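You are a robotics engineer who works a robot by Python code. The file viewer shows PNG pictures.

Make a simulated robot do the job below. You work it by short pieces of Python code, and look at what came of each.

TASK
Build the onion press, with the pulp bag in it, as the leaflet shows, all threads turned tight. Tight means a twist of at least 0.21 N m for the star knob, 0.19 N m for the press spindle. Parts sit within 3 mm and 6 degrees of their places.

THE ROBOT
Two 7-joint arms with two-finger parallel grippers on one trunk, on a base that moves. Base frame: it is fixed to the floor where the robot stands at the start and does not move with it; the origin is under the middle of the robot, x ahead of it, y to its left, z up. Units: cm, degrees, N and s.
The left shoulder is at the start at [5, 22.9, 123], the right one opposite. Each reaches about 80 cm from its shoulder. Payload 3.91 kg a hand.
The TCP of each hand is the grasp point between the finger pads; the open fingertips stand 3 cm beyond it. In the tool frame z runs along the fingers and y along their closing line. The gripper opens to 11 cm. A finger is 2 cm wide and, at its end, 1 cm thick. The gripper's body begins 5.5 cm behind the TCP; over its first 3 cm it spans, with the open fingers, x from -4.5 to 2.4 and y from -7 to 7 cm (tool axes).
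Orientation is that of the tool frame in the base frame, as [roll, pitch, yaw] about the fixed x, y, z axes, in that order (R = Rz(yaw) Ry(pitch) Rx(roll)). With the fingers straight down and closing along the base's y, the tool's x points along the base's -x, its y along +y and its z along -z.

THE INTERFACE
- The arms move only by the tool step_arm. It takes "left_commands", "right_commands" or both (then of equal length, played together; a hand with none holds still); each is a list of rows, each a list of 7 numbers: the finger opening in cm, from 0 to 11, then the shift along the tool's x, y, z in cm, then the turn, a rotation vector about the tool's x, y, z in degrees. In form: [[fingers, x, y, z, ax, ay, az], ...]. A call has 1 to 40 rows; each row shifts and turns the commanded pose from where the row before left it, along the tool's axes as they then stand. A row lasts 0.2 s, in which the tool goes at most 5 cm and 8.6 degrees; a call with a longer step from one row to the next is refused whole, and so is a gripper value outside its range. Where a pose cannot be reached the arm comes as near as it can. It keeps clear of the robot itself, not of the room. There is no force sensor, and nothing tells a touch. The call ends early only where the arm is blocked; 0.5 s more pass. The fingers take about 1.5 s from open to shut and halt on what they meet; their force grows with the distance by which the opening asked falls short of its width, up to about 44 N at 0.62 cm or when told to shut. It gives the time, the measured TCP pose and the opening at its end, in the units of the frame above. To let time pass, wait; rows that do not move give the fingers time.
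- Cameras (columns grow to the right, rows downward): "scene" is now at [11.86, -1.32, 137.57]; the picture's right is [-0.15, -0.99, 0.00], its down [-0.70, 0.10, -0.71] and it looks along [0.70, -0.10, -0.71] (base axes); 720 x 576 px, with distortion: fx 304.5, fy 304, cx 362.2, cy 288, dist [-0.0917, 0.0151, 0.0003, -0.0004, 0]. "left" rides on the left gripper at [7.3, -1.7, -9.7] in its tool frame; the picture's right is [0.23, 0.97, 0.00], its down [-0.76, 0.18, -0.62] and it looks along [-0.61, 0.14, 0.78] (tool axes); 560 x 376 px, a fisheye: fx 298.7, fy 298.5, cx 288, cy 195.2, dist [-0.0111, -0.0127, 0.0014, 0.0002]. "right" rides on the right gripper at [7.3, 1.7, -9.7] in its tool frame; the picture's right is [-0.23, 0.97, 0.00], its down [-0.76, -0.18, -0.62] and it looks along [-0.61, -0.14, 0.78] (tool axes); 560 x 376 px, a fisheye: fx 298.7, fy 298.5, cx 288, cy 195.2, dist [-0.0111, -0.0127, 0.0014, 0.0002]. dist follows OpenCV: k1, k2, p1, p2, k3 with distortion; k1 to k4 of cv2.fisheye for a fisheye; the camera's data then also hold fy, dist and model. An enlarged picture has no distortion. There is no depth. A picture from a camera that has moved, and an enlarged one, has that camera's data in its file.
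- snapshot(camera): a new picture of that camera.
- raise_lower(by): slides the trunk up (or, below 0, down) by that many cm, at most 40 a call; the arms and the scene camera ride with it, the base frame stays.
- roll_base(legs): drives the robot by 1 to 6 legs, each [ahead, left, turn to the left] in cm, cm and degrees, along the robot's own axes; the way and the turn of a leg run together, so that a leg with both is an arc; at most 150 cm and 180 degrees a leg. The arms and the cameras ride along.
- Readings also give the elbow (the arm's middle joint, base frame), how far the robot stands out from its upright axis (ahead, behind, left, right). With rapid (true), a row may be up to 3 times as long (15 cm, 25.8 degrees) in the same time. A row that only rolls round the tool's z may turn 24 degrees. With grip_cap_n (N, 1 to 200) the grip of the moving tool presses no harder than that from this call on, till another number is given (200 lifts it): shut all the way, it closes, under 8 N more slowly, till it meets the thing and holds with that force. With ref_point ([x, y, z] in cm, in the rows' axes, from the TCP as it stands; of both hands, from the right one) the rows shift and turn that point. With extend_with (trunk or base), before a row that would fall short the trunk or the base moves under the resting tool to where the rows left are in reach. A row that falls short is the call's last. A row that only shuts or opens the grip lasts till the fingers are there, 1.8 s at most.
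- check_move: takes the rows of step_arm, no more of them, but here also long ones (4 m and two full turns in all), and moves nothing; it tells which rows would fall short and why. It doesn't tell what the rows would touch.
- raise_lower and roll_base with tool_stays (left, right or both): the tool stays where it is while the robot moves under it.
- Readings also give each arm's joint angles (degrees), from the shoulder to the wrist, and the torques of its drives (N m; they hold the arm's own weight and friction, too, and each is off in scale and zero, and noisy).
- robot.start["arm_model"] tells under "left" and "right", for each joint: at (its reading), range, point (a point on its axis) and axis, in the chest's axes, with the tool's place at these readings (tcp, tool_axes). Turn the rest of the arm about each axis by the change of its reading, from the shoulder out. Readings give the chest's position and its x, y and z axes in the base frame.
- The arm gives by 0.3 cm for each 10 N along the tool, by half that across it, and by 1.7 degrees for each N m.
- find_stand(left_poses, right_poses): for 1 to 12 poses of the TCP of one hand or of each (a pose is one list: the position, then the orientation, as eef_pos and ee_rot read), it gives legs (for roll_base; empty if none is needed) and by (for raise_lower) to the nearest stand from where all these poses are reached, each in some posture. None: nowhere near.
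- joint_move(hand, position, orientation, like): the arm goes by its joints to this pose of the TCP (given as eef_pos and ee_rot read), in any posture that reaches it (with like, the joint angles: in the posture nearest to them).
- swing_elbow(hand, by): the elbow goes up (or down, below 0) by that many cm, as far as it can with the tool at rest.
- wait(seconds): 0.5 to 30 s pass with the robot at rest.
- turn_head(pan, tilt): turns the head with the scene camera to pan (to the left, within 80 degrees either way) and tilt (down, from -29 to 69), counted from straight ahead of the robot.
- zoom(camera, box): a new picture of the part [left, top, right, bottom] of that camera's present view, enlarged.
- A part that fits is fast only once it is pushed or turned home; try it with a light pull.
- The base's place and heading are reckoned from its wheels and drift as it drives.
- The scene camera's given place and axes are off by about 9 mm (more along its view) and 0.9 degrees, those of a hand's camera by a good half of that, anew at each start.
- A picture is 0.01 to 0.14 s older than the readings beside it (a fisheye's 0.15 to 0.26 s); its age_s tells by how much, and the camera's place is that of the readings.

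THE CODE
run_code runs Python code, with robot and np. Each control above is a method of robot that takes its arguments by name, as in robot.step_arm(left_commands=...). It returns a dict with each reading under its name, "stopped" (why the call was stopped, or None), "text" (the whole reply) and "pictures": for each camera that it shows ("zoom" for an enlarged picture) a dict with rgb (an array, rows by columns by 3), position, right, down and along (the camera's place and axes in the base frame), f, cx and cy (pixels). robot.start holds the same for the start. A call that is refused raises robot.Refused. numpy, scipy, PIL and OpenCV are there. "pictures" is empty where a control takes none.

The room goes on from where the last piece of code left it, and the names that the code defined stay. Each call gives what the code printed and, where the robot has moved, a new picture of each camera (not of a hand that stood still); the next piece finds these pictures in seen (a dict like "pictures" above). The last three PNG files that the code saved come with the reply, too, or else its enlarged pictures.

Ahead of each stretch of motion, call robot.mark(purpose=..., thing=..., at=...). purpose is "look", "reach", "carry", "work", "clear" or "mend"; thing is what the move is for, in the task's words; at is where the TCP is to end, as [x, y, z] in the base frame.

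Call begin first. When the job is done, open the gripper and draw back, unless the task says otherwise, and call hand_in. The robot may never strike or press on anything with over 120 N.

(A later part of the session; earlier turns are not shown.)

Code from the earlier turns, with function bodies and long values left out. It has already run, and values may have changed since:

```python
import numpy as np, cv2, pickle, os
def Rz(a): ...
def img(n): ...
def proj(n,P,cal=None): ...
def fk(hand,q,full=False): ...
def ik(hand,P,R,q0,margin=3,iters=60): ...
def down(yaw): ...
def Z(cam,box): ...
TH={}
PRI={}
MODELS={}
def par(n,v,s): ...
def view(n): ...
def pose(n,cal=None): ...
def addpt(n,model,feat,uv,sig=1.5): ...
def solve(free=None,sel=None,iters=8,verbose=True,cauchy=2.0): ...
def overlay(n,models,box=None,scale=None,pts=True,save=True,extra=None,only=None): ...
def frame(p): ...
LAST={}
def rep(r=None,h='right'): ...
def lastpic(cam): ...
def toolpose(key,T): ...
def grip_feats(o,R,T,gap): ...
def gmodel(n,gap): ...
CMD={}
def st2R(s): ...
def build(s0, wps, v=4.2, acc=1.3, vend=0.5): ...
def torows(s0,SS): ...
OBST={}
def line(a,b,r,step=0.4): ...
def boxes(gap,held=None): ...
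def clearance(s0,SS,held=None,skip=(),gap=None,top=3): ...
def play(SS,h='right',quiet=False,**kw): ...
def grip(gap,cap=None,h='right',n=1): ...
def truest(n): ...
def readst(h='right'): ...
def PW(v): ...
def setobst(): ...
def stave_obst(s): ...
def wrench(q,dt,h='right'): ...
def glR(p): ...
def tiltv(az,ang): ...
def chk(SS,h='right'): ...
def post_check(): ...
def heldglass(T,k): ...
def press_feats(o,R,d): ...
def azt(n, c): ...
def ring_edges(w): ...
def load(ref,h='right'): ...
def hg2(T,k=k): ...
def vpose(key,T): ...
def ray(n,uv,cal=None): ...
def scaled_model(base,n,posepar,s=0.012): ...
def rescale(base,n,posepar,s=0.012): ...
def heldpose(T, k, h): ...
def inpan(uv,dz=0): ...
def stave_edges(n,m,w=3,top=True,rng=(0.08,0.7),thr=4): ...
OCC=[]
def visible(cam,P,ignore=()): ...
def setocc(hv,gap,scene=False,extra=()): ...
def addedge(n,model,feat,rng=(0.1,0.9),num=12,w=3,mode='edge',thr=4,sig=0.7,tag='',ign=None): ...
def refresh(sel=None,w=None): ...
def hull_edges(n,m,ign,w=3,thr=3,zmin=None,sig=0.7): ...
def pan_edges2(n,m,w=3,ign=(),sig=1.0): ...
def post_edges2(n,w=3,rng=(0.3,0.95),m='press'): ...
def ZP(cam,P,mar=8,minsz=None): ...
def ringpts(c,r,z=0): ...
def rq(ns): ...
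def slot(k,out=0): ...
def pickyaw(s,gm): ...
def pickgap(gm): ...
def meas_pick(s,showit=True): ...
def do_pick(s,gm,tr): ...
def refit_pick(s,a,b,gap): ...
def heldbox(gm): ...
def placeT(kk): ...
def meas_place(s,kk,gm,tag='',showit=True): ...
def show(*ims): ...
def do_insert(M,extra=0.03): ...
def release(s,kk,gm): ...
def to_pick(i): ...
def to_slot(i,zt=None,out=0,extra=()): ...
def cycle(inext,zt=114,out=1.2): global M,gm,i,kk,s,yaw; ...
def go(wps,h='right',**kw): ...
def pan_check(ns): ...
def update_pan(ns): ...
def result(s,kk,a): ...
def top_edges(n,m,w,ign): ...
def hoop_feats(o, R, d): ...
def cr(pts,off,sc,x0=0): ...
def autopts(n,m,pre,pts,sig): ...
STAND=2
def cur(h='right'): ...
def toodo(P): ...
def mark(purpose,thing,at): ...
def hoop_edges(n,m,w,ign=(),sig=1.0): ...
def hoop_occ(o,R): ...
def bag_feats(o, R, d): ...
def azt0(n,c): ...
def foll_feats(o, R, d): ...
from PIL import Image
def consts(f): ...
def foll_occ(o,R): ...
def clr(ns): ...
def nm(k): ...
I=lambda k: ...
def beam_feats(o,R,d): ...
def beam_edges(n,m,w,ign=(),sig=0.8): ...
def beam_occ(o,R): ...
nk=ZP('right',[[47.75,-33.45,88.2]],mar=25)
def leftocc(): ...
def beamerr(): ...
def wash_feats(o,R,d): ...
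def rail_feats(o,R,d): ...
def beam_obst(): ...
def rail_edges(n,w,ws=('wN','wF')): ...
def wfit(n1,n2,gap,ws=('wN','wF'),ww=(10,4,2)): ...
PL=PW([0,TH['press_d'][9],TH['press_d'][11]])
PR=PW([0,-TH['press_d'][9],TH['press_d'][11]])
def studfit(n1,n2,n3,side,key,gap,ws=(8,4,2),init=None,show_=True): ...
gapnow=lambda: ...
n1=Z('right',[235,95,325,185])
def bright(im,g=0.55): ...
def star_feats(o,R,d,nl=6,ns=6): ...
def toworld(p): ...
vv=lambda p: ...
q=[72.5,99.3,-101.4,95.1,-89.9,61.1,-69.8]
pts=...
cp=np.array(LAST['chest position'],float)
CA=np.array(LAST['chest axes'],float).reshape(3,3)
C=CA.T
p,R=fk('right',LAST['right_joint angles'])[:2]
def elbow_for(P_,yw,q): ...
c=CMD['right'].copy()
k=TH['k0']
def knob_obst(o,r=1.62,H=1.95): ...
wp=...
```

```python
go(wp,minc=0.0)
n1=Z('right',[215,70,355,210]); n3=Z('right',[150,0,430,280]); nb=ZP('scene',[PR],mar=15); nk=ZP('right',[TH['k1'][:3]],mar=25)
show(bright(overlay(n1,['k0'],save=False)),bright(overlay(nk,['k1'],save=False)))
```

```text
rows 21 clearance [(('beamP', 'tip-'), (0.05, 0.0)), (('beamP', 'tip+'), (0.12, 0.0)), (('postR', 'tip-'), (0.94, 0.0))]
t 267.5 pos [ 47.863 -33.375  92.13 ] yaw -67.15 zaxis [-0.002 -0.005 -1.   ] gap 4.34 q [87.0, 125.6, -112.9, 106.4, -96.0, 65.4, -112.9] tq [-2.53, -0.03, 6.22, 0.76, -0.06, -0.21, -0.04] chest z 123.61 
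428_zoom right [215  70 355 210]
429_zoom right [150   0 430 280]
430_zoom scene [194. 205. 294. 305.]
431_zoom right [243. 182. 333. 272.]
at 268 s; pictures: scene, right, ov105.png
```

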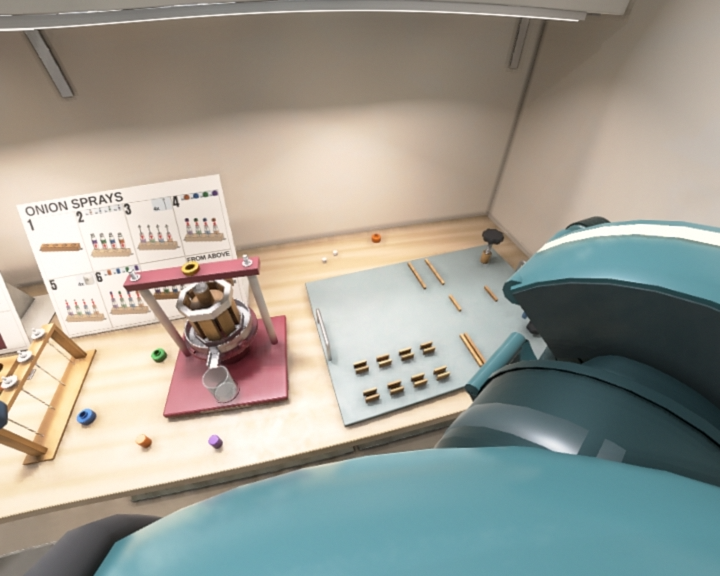

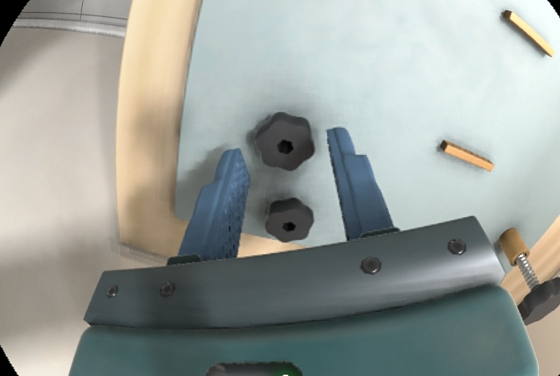

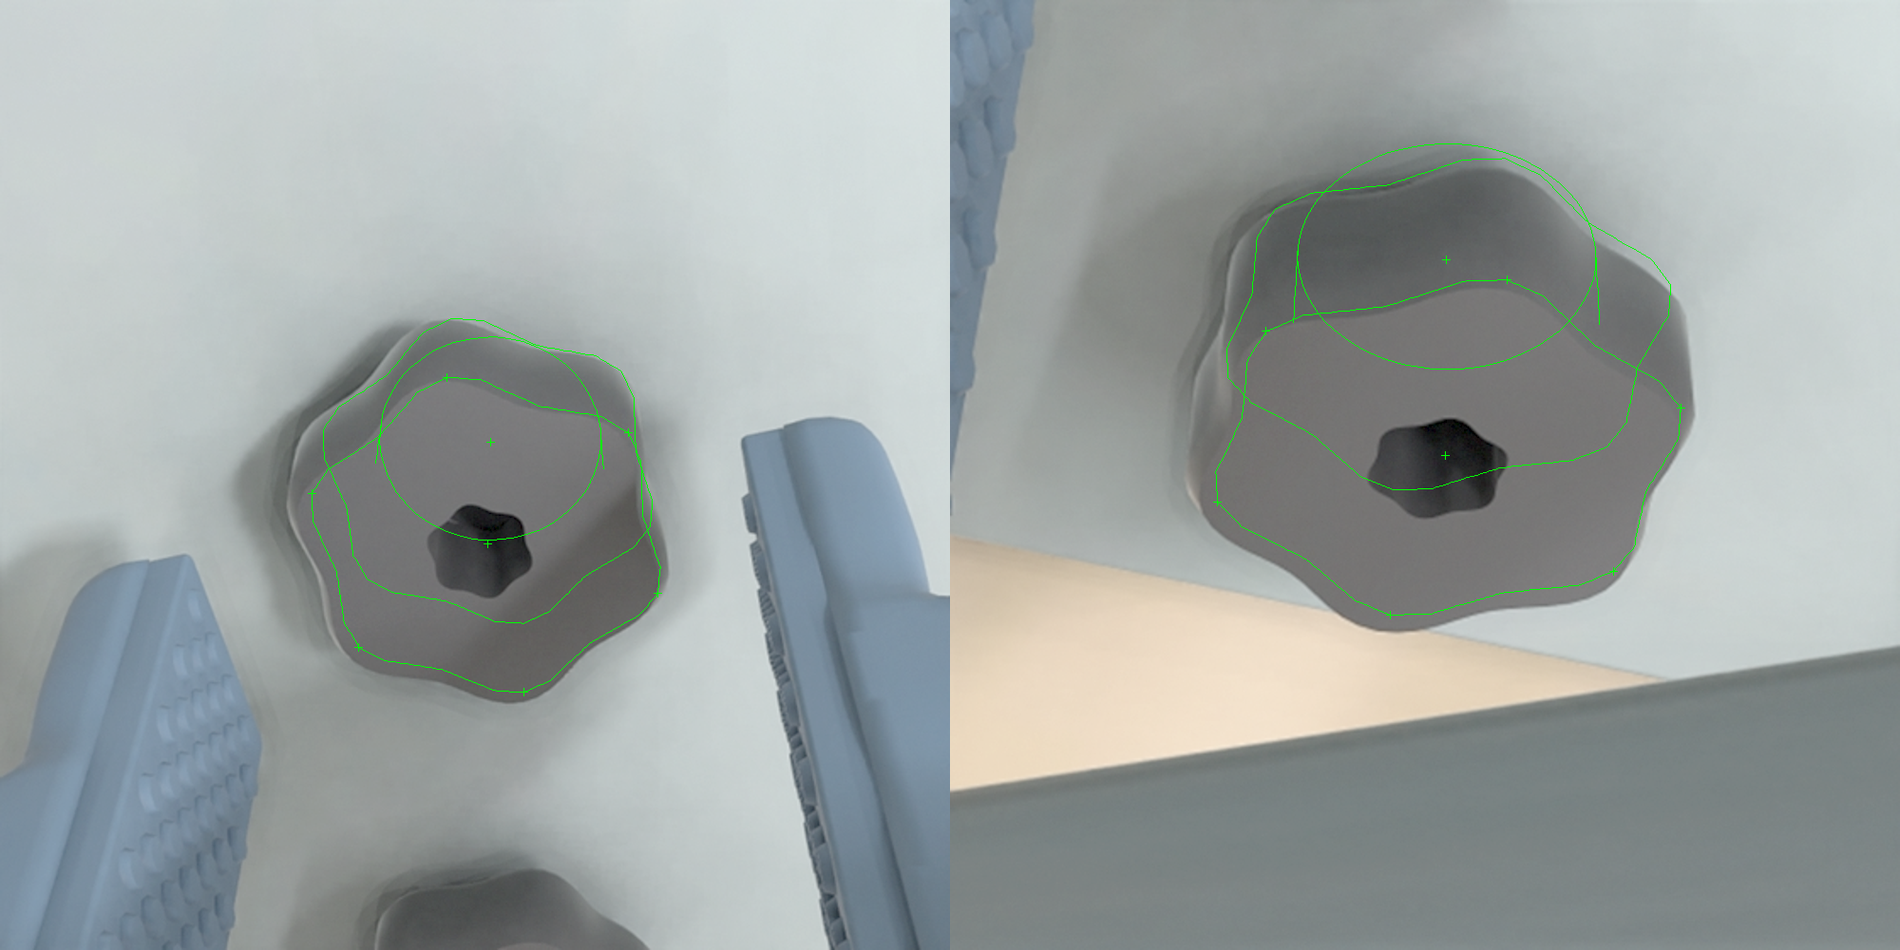

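```python
def star_edges(n,m,w,nl=6,ns=6,ign=(),sig=0.9,thr=3,bottom=True):
    t,_=pose(n); F=MODELS[m](TH); o=F['c'][1]; z=F['hub'][2][:,2]; N=0
    for i in range(nl*ns):
        a,b=F['t%d'%i][1:3]; nrm=np.cross(b-a,z); nrm/=np.linalg.norm(nrm); v=t-(a+b)/2; vh=v-z*(v@z); f=nrm@vh/np.linalg.norm(vh); rad=((a+b)/2-o); fr=rad@vh/np.linalg.norm(vh)/np.linalg.norm(rad)
        if f<-0.15 and fr<-0.1: N+=addedge(n,m,'t%d'%i,(0.25,0.75),2,w,'edge',thr,sig,ign=ign)
        elif f>0.25 and fr>0.35 and bottom: N+=addedge(n,m,'b%d'%i,(0.25,0.75),2,w,'edge',thr,sig*1.5,ign=ign)
    return N
hv=view(n1); PRI[hv][1][:]=[.08]*6
addpt(n1,'k0','c',(480*560/950,551*560/950),1); addpt(nk,'k1','c',((1438-950)*560/950,468*560/950),1)
solve(free=[hv,'k0','k1'],verbose=False)
for w in (12,6,3,3):
    setocc(hv,4.35); N=[star_edges(n1,'k0',w),star_edges(nk,'k1',w)]
    setocc(view('341_zoom'),5.0); N+=[star_edges('341_zoom','k0',w)]
    OCC.clear(); N+=[star_edges('047_zoom',k,min(w,3),bottom=False) for k in ('k0','k1')]+[star_edges('003_zoom','k0',min(w,3),bottom=False)]
    solve(free=[hv,'k0','k1','knob_d'],verbose=False,iters=4)
print(N,TH['k0'],TH['k1'],TH['knob_d']); tr=truest(n1); print(tr,CMD['right'])
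show(bright(overlay(n1,['k0'],save=False)),bright(overlay(nk,['k1'],save=False)))
show(bright(overlay('047_zoom',['k0','k1'],box=[500,350,660,500],save=False)),bright(overlay('341_zoom',['k0'],box=[180,100,440,360],save=False)))
```

```text
[54, 34, 26, 26, 34, 34] [ 47.731 -33.501  88.235  -6.254   0.001   0.01 ] [ 49.002 -39.485  88.203  25.229   0.001  -0.002] [1.515 0.112 1.171 1.05  1.95 ]
[ 47.815 -33.476  91.996 -67.081  -0.24    0.213] [ 47.854 -33.438  92.    -67.      0.      0.      4.4  ]
at 268 s; pictures: ov106.png, ov107.png
```

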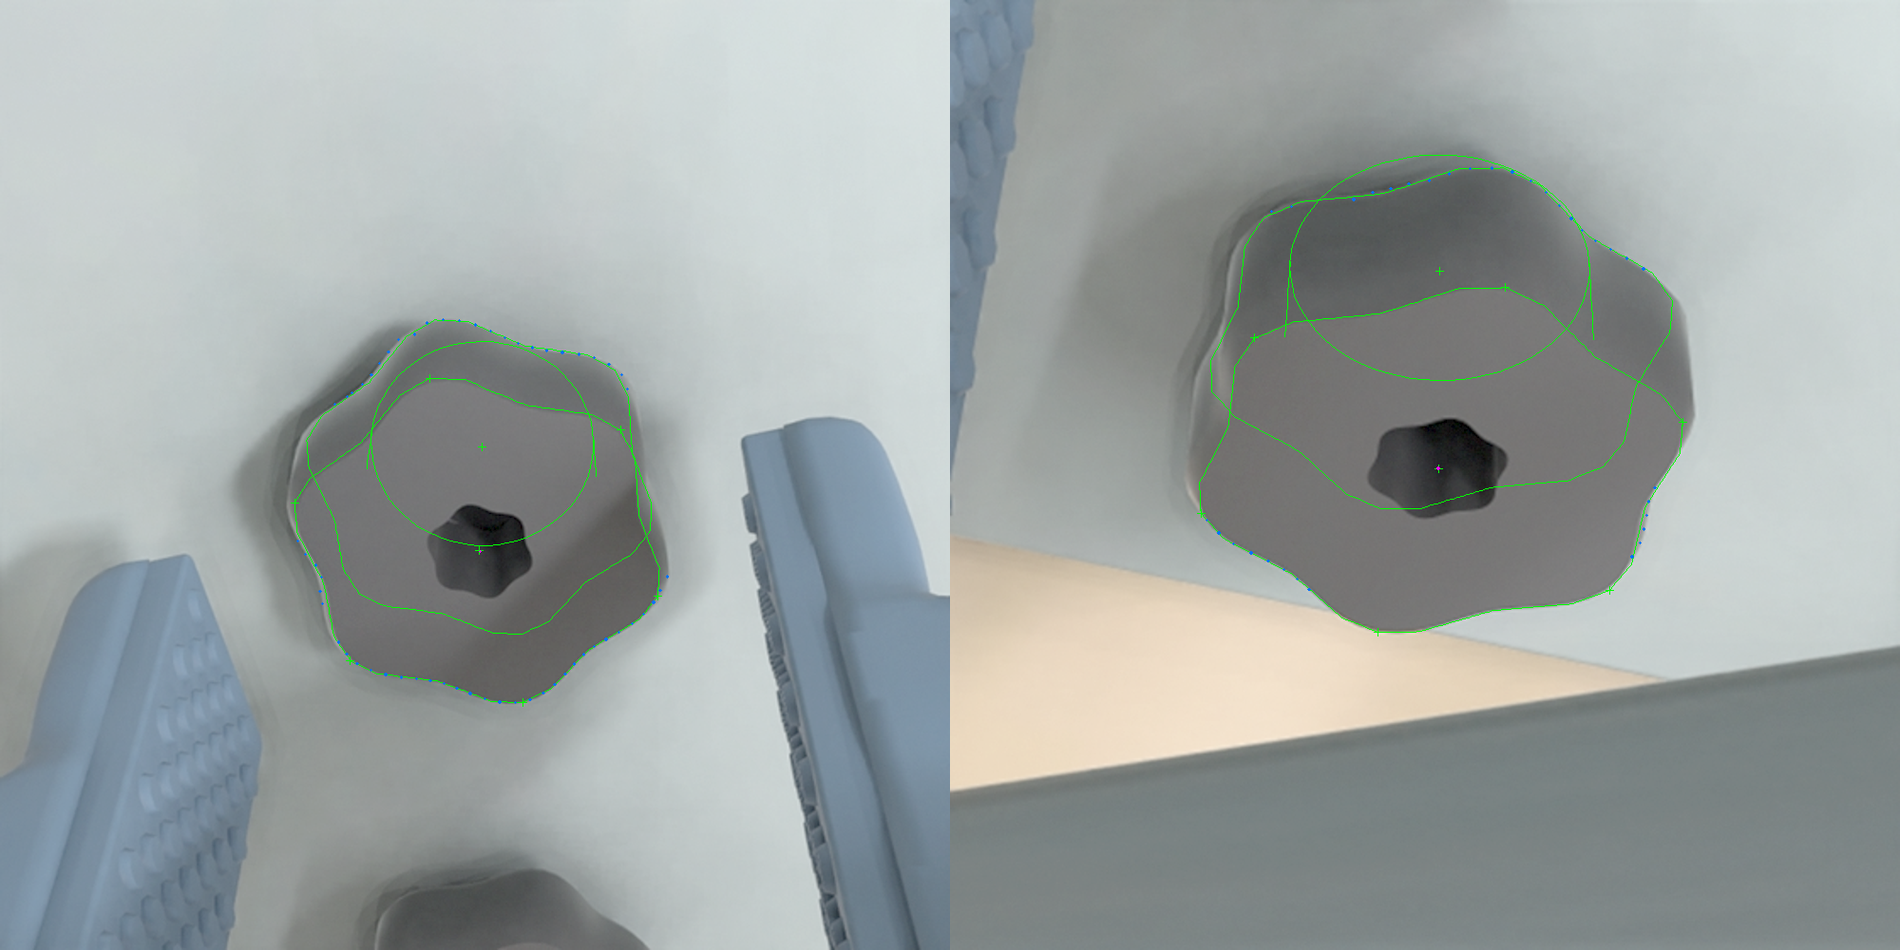

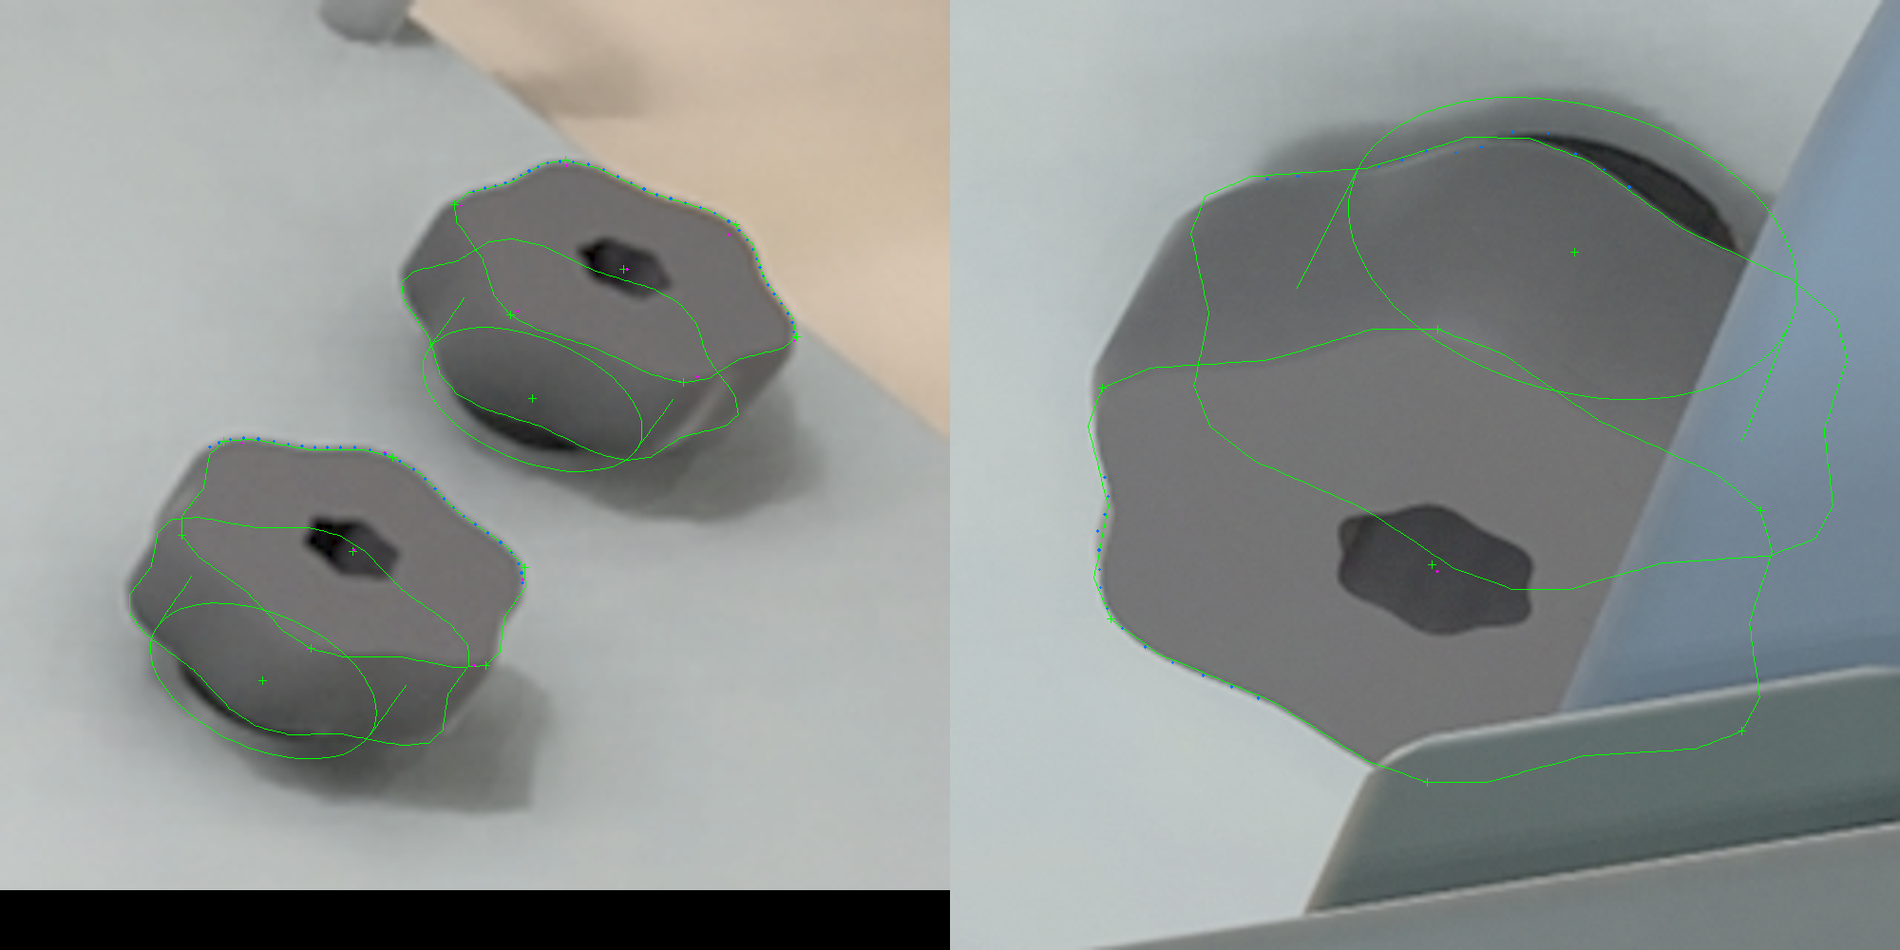

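```python
ref=dict(LAST); k=TH['k0']; c=CMD['right'].copy()
tgt=np.array([k[0],k[1],k[2]+1.45])+c[:3]-tr[:3]
go([dict(p=tgt+[0,0,1.5],b=.4,yaw=c[3]+(k[3]-60)-tr[3]),dict(p=tgt)],v=1.0,skip=('k0',),settle=1)
w=load(ref); print(w)
if w[2]<4:
    grip(0,cap=14); print(load(ref))
n1=Z('right',[215,90,355,230]); OBST.pop('k0')
```

```text
rows 3 clearance [(('k1', 'fing-'), (3.44, 3.0)), (('k1', 'tip-'), (3.49, 3.0)), (('k1', 'fing+'), (4.49, 3.0))]
t 268.5 pos [ 47.793 -33.495  89.79 ] yaw -66.45 zaxis [-0.004 -0.004 -1.   ] gap 4.34 q [87.3, 124.4, -116.0, 105.2, -96.6, 62.5, -113.4] tq [-2.41, 0.95, 6.39, 0.96, 0.0, -0.13, -0.09] chest z 123.01 
[ 2.863 -1.398 -2.567  0.104  0.65  -0.035]
t 270.1 pos [ 47.763 -33.505  89.81 ] yaw -66.55 zaxis [-0.003 -0.005 -1.   ] gap 2.85 q [87.3, 124.4, -116.0, 105.2, -96.6, 62.5, -113.4] tq [-2.04, 0.48, 6.24, 0.84, 0.0, -0.14, -0.05] chest z 123.01 
[ 1.142 -0.355 -0.8   -0.106  0.442  0.019]
436_zoom right [215  90 355 230]
at 270 s; pictures: scene, right, 436_zoom.png
```

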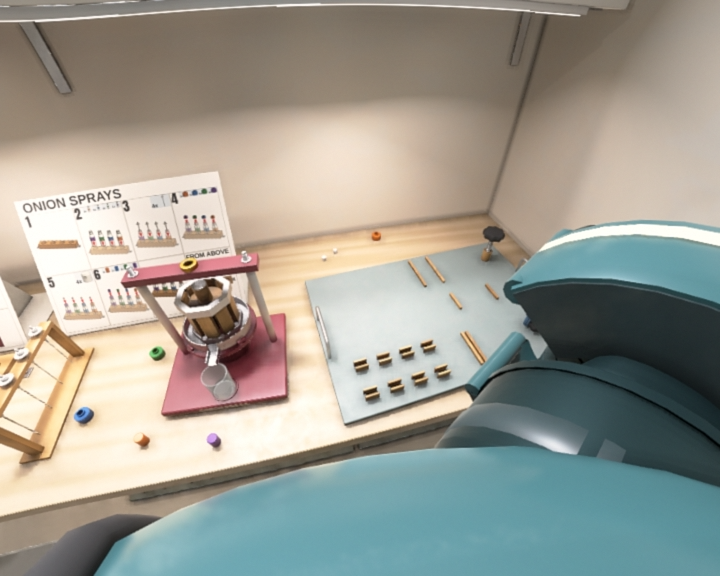

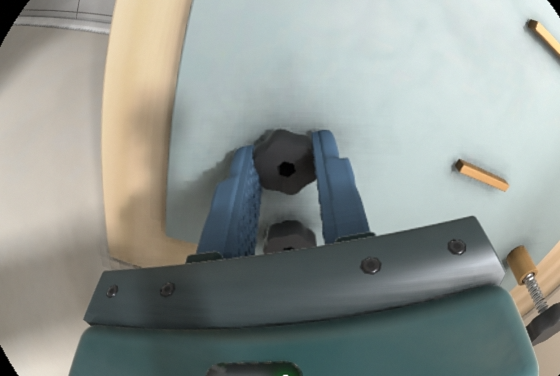

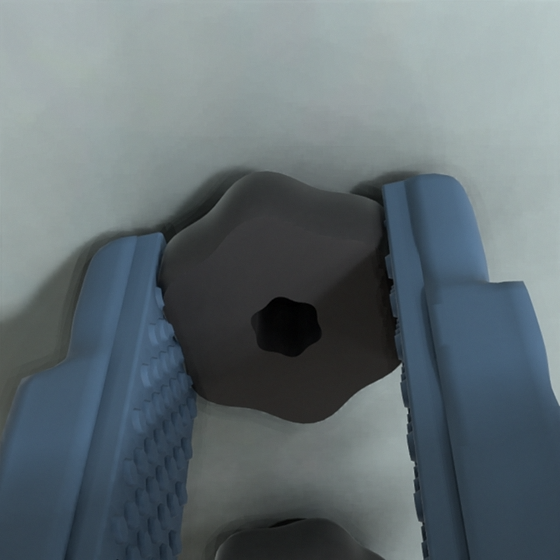

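```python
c=CMD['right'].copy()
HK=([-1.65,-1.5,1.4],[1.65,1.5,3.5])
mark('carry','star knob',[PL[0],PL[1],112.8])
wp=[dict(p=[c[0],c[1],95],b=3),dict(p=[59,6,113],b=7,yaw=5),dict(p=[67,28,115],yaw=40,b=3),dict(p=[PL[0]+.07,PL[1]-.03,114.8],yaw=45,b=0.9),dict(p=[PL[0]+.07,PL[1]-.03,113.5])]
go(wp,held=HK,hgap=2.9,minc=0.3,v=4.0)
n1=Z('right',[215,70,355,210]); n2=ZP('scene',[PL],mar=15); n3=Z('right',[150,0,430,280]); l1=ZP('left',[PL],mar=15)
show(*[bright(Image.fromarray(img(n)),.7) for n in (n1,n2,n3)]); print(LAST["right joints allow a turn about the tool's z of"])
```

```text
rows 26 clearance [(('postL', 'held'), (0.57, 26.0)), (('postL', 'tip+'), (1.63, 26.0)), (('postL', 'tip-'), (1.74, 26.0))]
t 275.8 pos [ 72.353  35.441 113.5  ] yaw 44.85 zaxis [ 0.007 -0.    -1.   ] gap 2.85 q [98.1, 0.7, -85.8, 45.4, -87.5, 98.7, -161.6] tq [16.22, 0.78, 4.99, 0.62, -0.01, -0.16, -0.02] chest z 123.33 
440_zoom right [215  70 355 210]
441_zoom scene [ 78. 217. 178. 317.]
442_zoom right [150   0 430 280]
443_zoom left [ 83. 219. 173. 309.]
[330.0, -10.0]
at 276 s; pictures: scene, right, ov108.png
```

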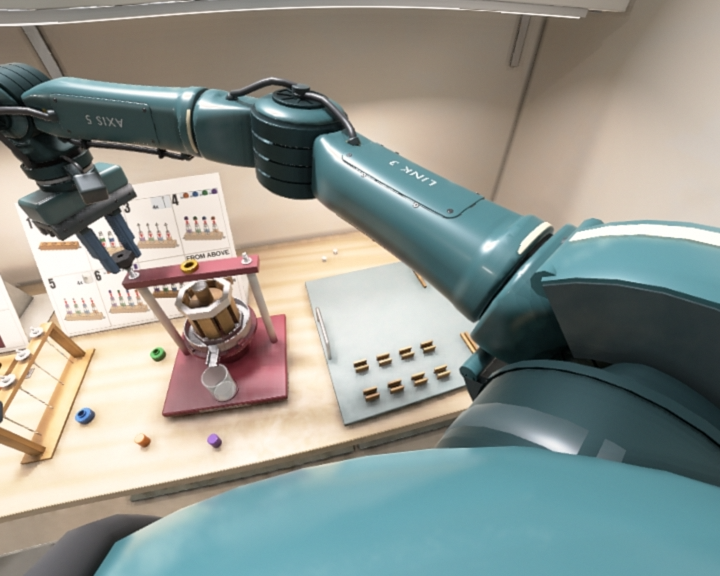

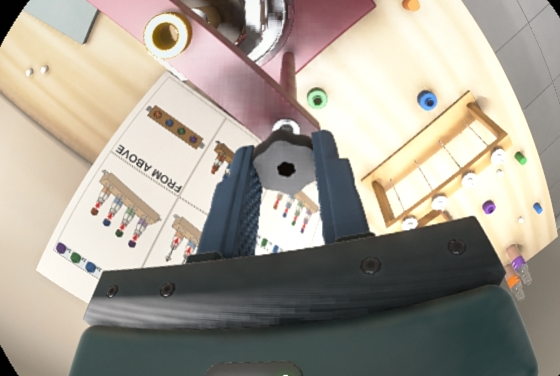

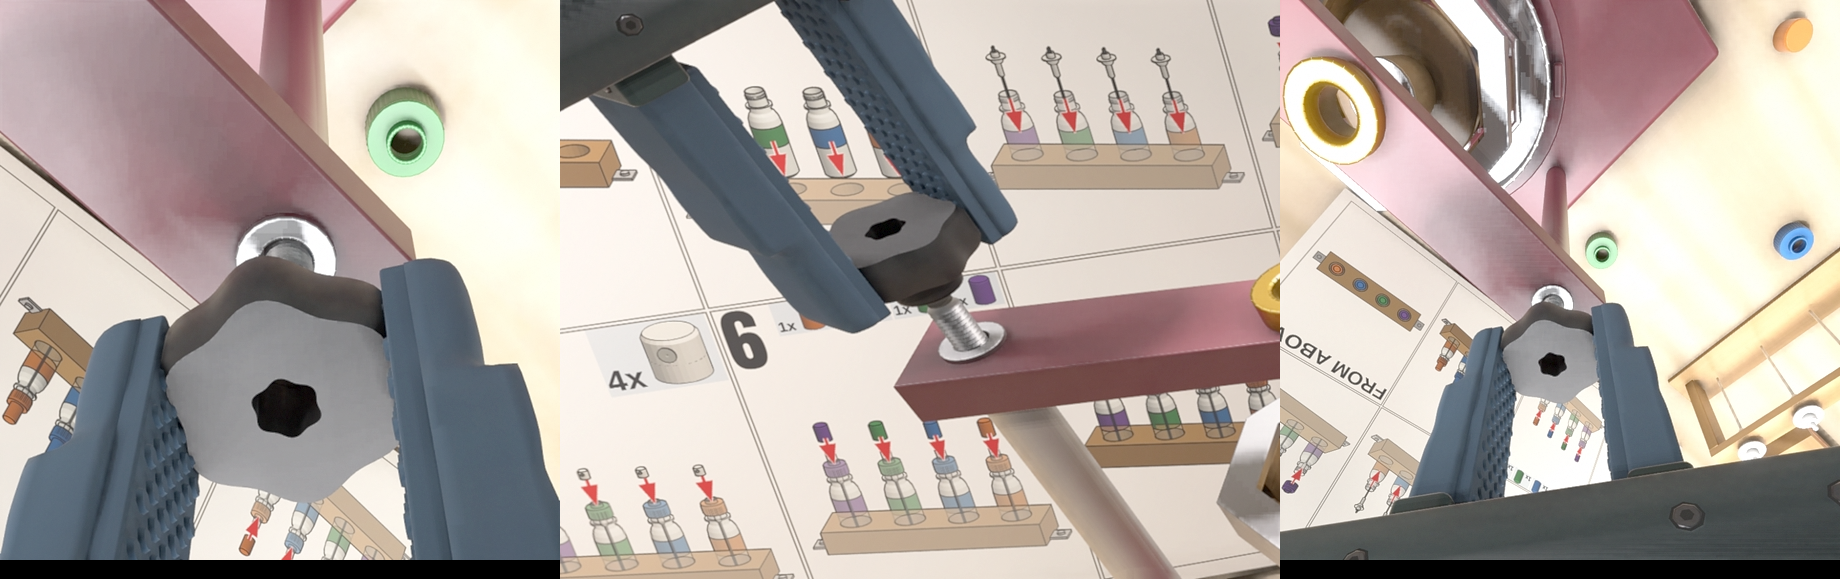

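```python
for s_,Ps in (('L',PL),('R',PR)):
    k='w'+s_+'1'
    if k not in TH: par(k,[Ps[0],Ps[1],108.08,0,0,0],[.05,.05,.1,.01,.3,.3]); MODELS[k]=lambda T,k=k: wash_feats(*frame(T[k]),T['wash_d'])
def knob_occ(o,R,d=None):
    d=TH['knob_d'] if d is None else d
    return [('knob',o,R@Rz(a),(-(d[0]+d[1])*.97,-.4,-d[2]),((d[0]+d[1])*.97,.4,0)) for a in (0,60,120)]+[('knob',o,R@Rz(a),(-1.38,-.75,-d[2]),(1.38,.75,0)) for a in (30,90,150)]+[('hub',o,R@Rz(a),(-d[3],-.4,-d[4]),(d[3],.4,-d[2])) for a in (0,45,90,135)]
def knobfit(n1,n2,n3,side,key,gap=2.85,ws=(8,4,3,2),show_=True,free=(),cpts=None,onstud=False):
    hv=view(n1); sv=view(n2); PRI[hv][1][:]=[.1]*6; gm=gmodel(n1,gap)
    if key not in TH: par(key,[0,0,1.5,0,0,0],[.2,.05,.3,5,1,1.5])
    m='m_'+key+hv; MODELS[m]=lambda T,k=hv: star_feats(*heldpose(T,k,key),T['knob_d']); wk='w'+side+'1'
    for w in ws:
        clr([n1,n2,n3]); o,R=heldpose(TH,hv,key); N=[]
        ex=beam_occ(*frame(TH['beam1']))+hoop_occ(*frame(TH['hoop1']))+foll_occ(*frame(TH['foll1']))+knob_occ(o,R)
        for n in (n1,n3,n2):
            setocc(hv,gap,scene=n==n2,extra=ex); w_=w*1.5 if n==n1 else min(w,5); sg=1.3 if n==n1 else 0.8; w_=int(w_)
            a=beam_edges(n,'beam1',w_,ign=('beam',),sig=sg)+post_edges2(n,w_)+addedge(n,wk,'ot',(0,1),24,min(w_,4),'edge',4,sg*1.5)
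            if n==n2:
                for s in 'ab': a+=addedge(n,'press','stud'+side+s,(0.6,0.95),8,3,'edge',4,sg,ign=('stud','studL','studR','post','postL','postR'))
            if n==n3: a+=hoop_edges(n,'hoop1',w_,('hoop',))
            b=0
            if n!=n3: b=star_edges(n,m,w_,ign=('knob','hub'),sig=sg,bottom=True)
            if n==n2: 
                for k in ('tipp','nep','fep','tipm','nem','fem'): b+=addedge(n,gm,k,(0.1,0.9),8,3,'edge',3,1.5,ign=('f+','f-','t+','t-'))
            N.append((a,b))
        if cpts:
            for n,uv in cpts: addpt(n,m,'c',uv,0.8)
        solve(free=[hv,sv,'beam1',key,wk]+list(free),verbose=False,iters=4)
    o,R=heldpose(TH,hv,key); Ps=PL if side=='L' else PR; e=o-R[:,2]*TH['knob_d'][4]-Ps
    print(N,'h',TH[key],'bottom-studtop',e,'axis',R[:,2],'beam1',TH['beam1']); tr=truest(n1); print('true',tr,'cmd',CMD['right'])
    if show_:
        u=proj(n2,Ps[None]+[0,0,.5])[0]
        show(bright(overlay(n1,[m,'beam1','press',wk],save=False),.7),bright(overlay(n2,[m,'beam1','press',gm,wk],box=[u[0]-150,u[1]-150,u[0]+150,u[1]+150],save=False),.7))
    return e,tr
TH['knob_d'][3]=0.88
e,tr=knobfit(n1,n2,n3,'L','h_k0',cpts=[(n1,(286.5,408.5)),(n2,(884-560,229))])
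```

```text
[(25, 42), (71, 0), (80, 62)] h [ 0.002  0.007  1.571 -0.162 -0.563 -0.321] bottom-studtop [0.486 0.198 0.346] axis [-0.014  0.001  1.   ] beam1 [ 70.019  26.82  107.911 -13.558  -0.13   -0.026]
true [ 72.496  35.661 113.282  44.904   0.124  -0.199] cmd [ 72.107  35.438 113.5    45.      0.      0.      0.   ]
at 276 s; pictures: ov109.png
```

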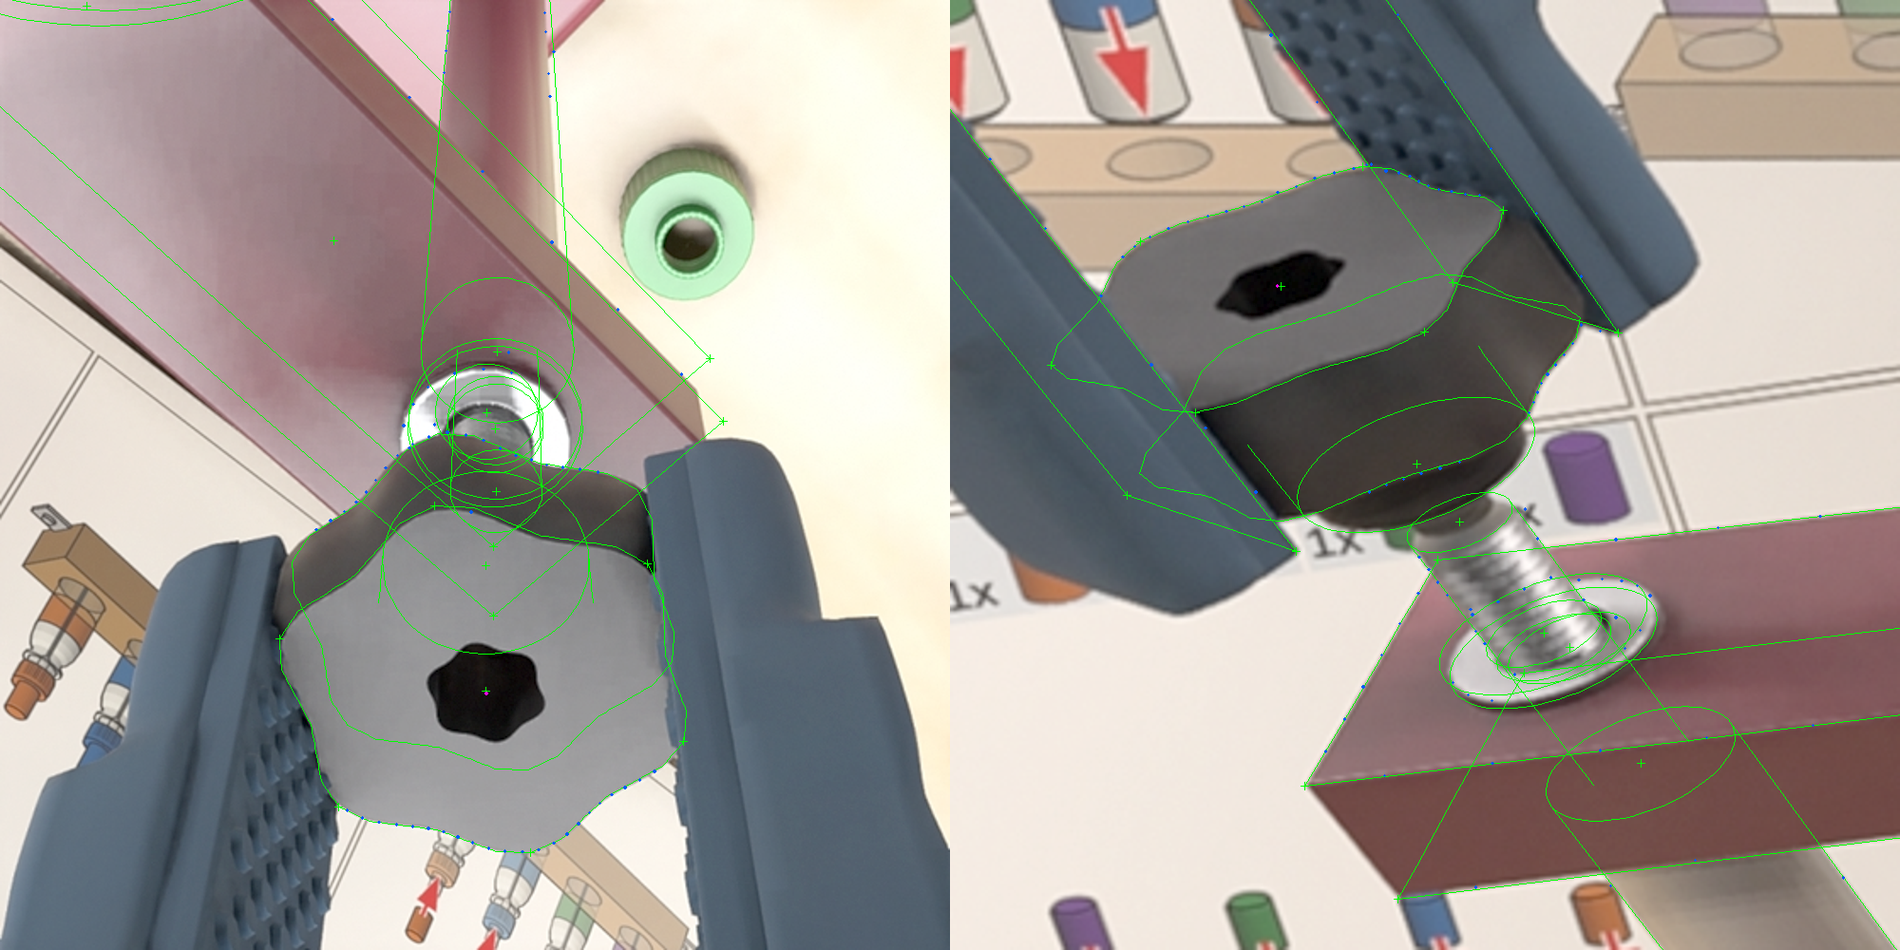

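```python
hv=view(n1); TH[hv][:]=0; TH['wL1'][:]=PRI['wL1'][0]; s=560/950
clr([n1,n2,n3])
addpt(n1,'beam1','bFL',(697*s,390*s),1); addpt(n1,'wL1','c',(485*s,440*s),1.5); addpt(n3,'beam1','nc',(1334-1280,109),1)
solve(free=[hv],verbose=False,iters=4); print(TH[hv],truest(n1))
e,tr=knobfit(n1,n2,n3,'L','h_k0',ws=(4,3,3,2),cpts=[(n1,(286.5,408.5)),(n2,(884-560,229))])
m='m_h_k0'+hv
show(bright(overlay(n3,[m,'beam1','press','hoop1'],save=False),.7),bright(overlay(l1,[m,'beam1','press'],save=False),.7))
```

```text
[-0.123  0.14   0.119  0.021  0.041  0.102] [ 72.19   35.543 113.57   44.936  -0.051  -0.217]
[(46, 40), (106, 0), (89, 66)] h [ 0.03   0.013  1.524 -0.196 -0.343  0.179] bottom-studtop [0.019 0.01  0.61 ] axis [-0.005  0.007  1.   ] beam1 [ 70.024  26.82  107.908 -13.595  -0.125   0.035]
true [ 72.071  35.505 113.5    44.796  -0.026  -0.186] cmd [ 72.107  35.438 113.5    45.      0.      0.      0.   ]
at 276 s; pictures: ov110.png, ov111.png
```

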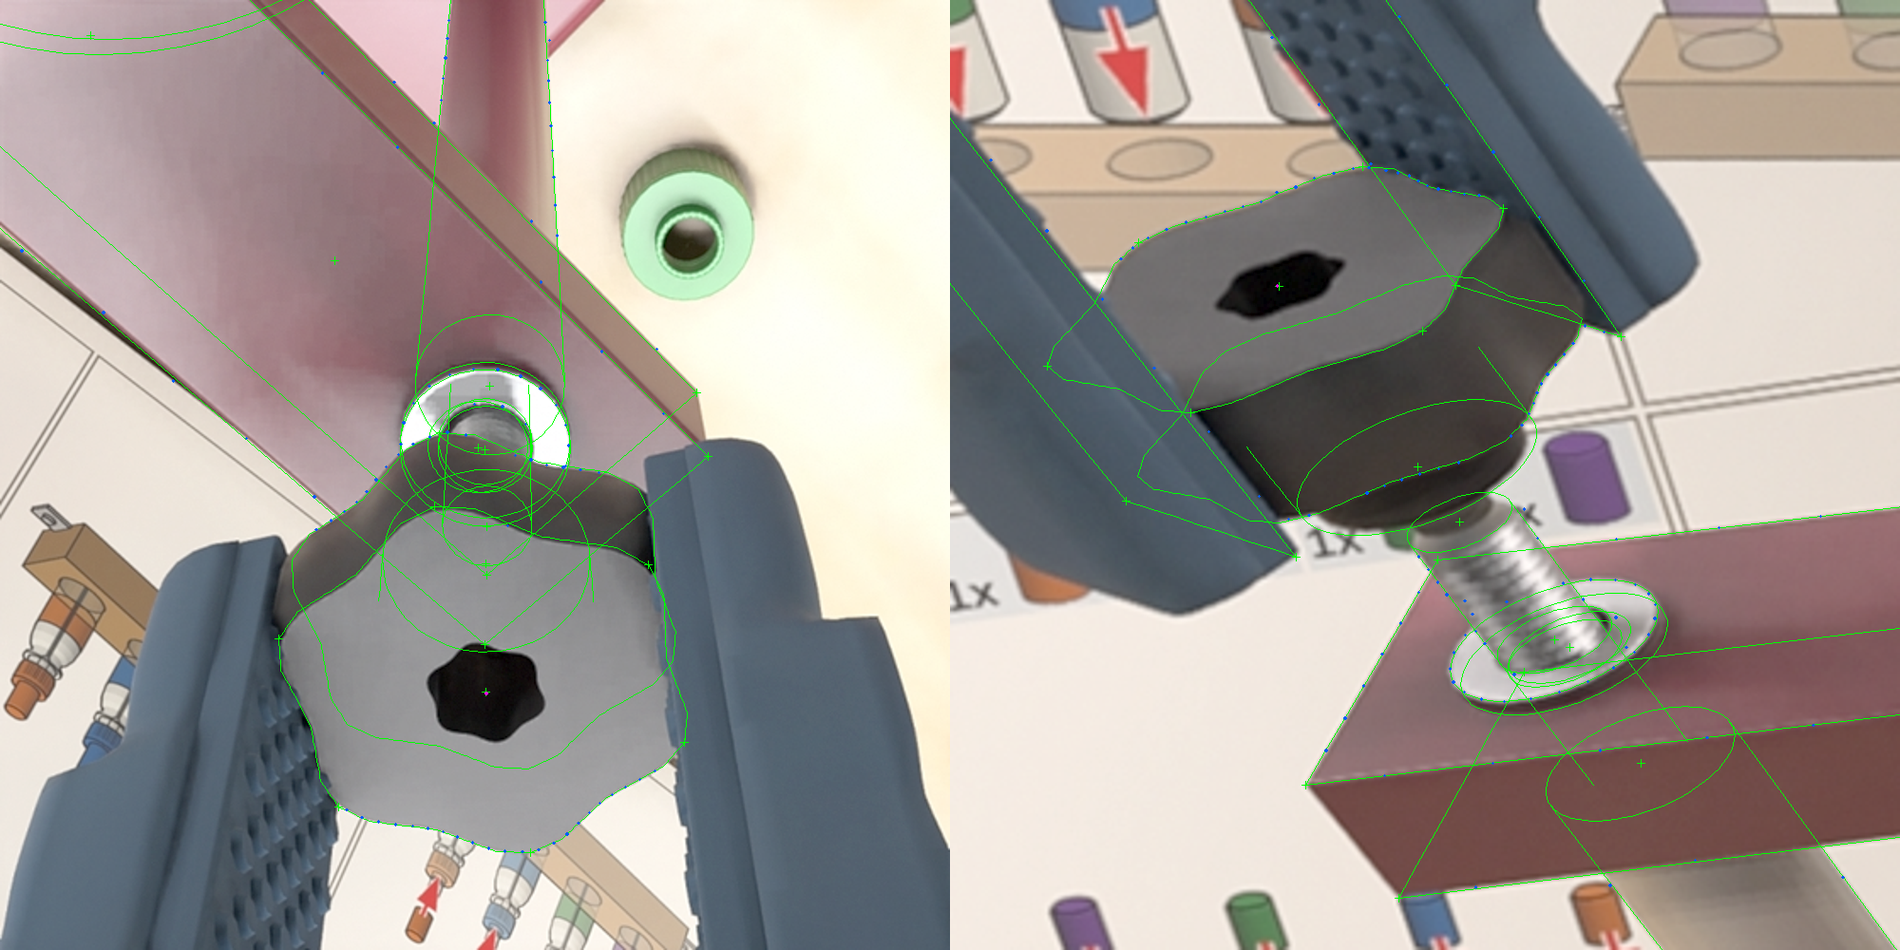

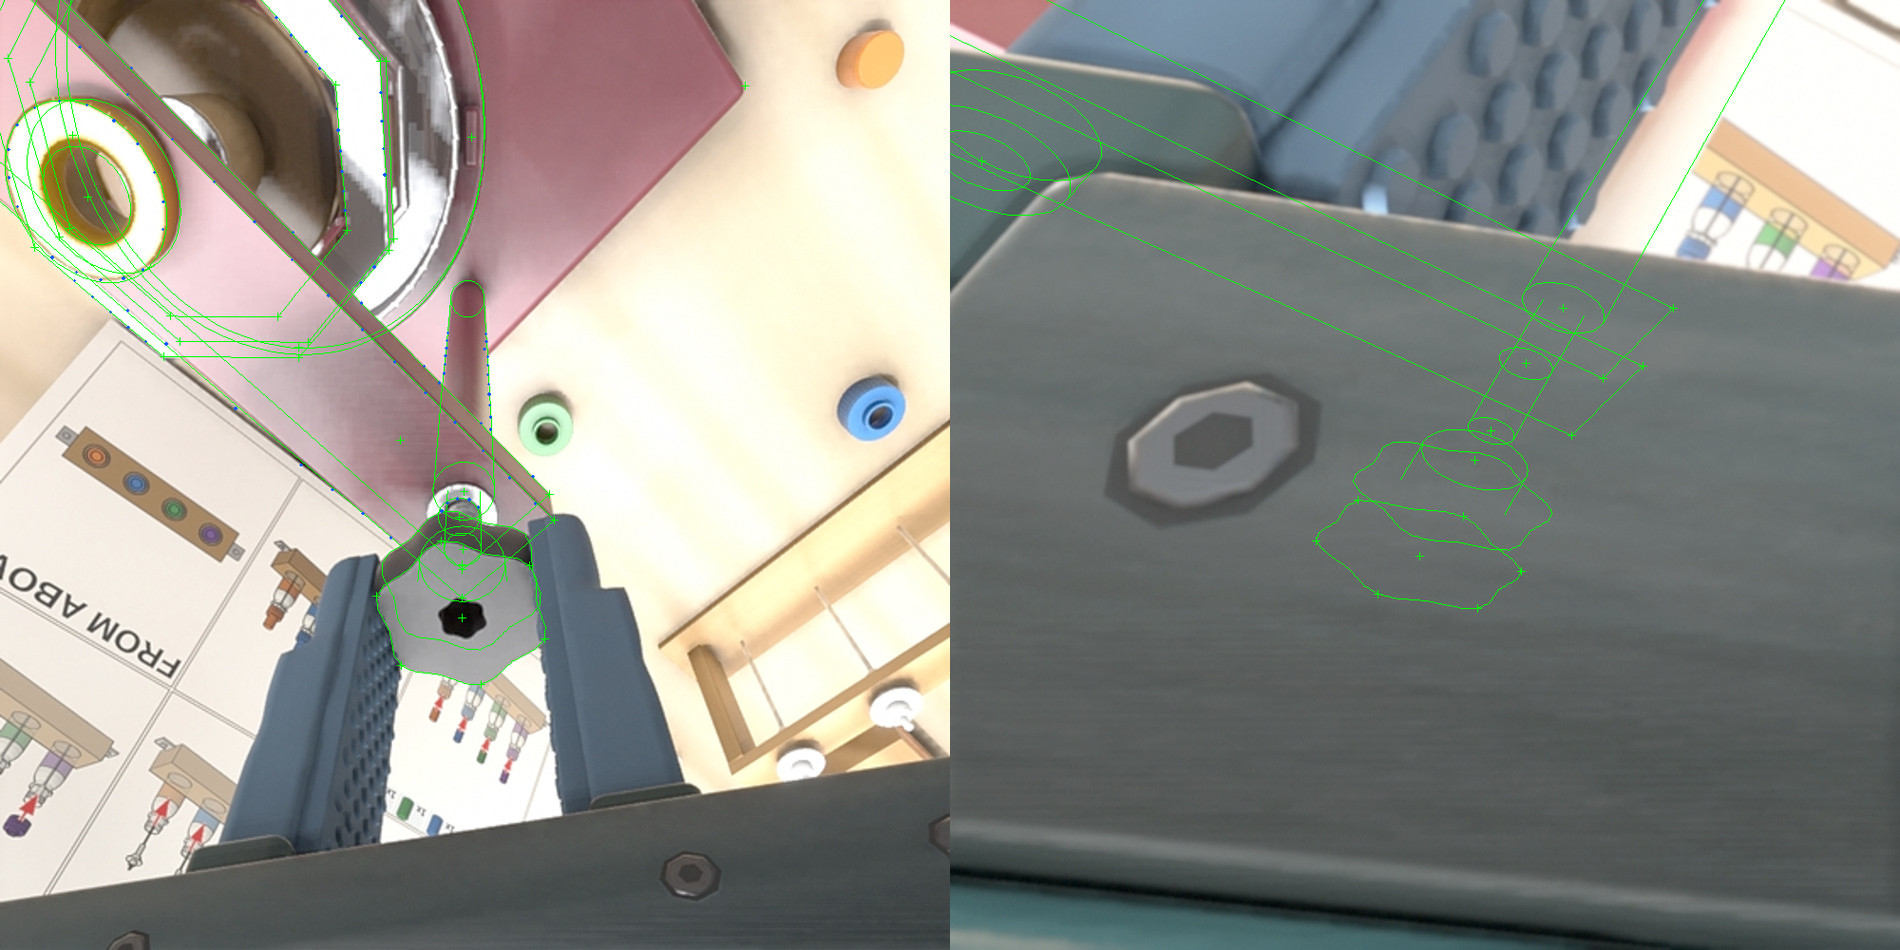

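```python
ref=dict(LAST); c=CMD['right'].copy(); p0=c[:3]-[e[0],e[1],0]; z0=c[2]-e[2]   # cmd height at which the knob's underside is level with the stud's top
def press_down(p0,dz0,step=0.2,maxd=1.6,F=3.5):
    d=dz0
    go([dict(p=p0-[0,0,d])],v=0.4,check=False,settle=0,tol=0.8); w=load(ref); print(round(d,2),w.round(2))
    while w[2]<F and d<maxd:
        d+=step; go([dict(p=p0-[0,0,d])],v=0.4,check=False,settle=0,tol=0.8); w=load(ref); print(round(d,2),w.round(2))
    return d
d=press_down(p0,e[2]+0.25,maxd=e[2]+1.1)
n1=Z('right',[215,70,355,210]); n2=ZP('scene',[PL],mar=15); n3=Z('right',[150,0,430,280])
e,tr=knobfit(n1,n2,n3,'L','h_k0',ws=(6,4,3,2))
```

```text
t 276.8 pos [ 72.193  35.462 112.74 ] yaw 44.85 zaxis [ 0.006 -0.001 -1.   ] gap 2.85 q [97.4, 1.0, -86.0, 46.2, -87.8, 98.0, -161.2] tq [16.09, 0.79, 5.17, 0.45, -0.05, -0.2, -0.02] chest z 123.33 
0.86 [-1.43 -0.56 -0.05 -0.   -0.26 -0.  ]
t 277.3 pos [ 72.213  35.462 112.4  ] yaw 44.85 zaxis [ 0.005 -0.    -1.   ] gap 2.85 q [97.1, 1.2, -86.1, 46.5, -87.9, 97.8, -161.1] tq [16.36, 0.79, 4.93, 0.53, -0.07, -0.18, -0.02] chest z 123.32 
1.06 [-0.86 -0.32 -0.24  0.12 -0.09  0.  ]
t 277.8 pos [ 72.223  35.522 112.27 ] yaw 44.85 zaxis [ 0.005 -0.    -1.   ] gap 2.85 q [96.9, 1.3, -86.1, 46.7, -88.0, 97.6, -161.0] tq [16.44, 0.94, 4.94, 0.28, -0.1, -0.17, -0.02] chest z 123.32 
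1.26 [-2.56 -0.72 -0.62  0.22 -0.4   0.  ]
t 278.2 pos [ 72.123  35.362 112.01 ] yaw 44.85 zaxis [ 0.005 -0.    -1.   ] gap 2.83 q [96.8, 1.4, -86.2, 46.9, -88.0, 97.5, -160.9] tq [15.82, 0.97, 4.79, 0.35, -0.32, -0.35, -0.02] chest z 123.33 
1.46 [-1.88 -0.33  1.03  0.07 -0.03 -0.  ]
t 278.7 pos [ 72.123  35.352 112.   ] yaw 44.85 zaxis [ 0.006  0.001 -1.   ] gap 2.83 q [96.7, 1.4, -86.2, 46.8, -88.0, 97.4, -161.0] tq [13.21, 1.15, 3.65, 0.32, -0.37, -0.3, -0.05] chest z 123.27 
1.66 [-1.6   0.42  5.99 -0.01  0.02 -0.03]
450_zoom right [215  70 355 210]
451_zoom scene [ 79. 219. 179. 319.]
452_zoom right [150   0 430 280]
[(34, 40), (82, 0), (68, 63)] h [ 0.04   0.016  1.519 -0.276 -0.334  0.194] bottom-studtop [-0.026 -0.026 -0.826] axis [-0.007  0.006  1.   ] beam1 [ 70.024  26.819 107.909 -13.581  -0.109   0.08 ]
true [ 72.03   35.471 112.058  44.74    0.018  -0.298] cmd [ 72.088  35.428 111.84   45.      0.      0.      0.   ]
at 279 s; pictures: scene, right, ov112.png
```

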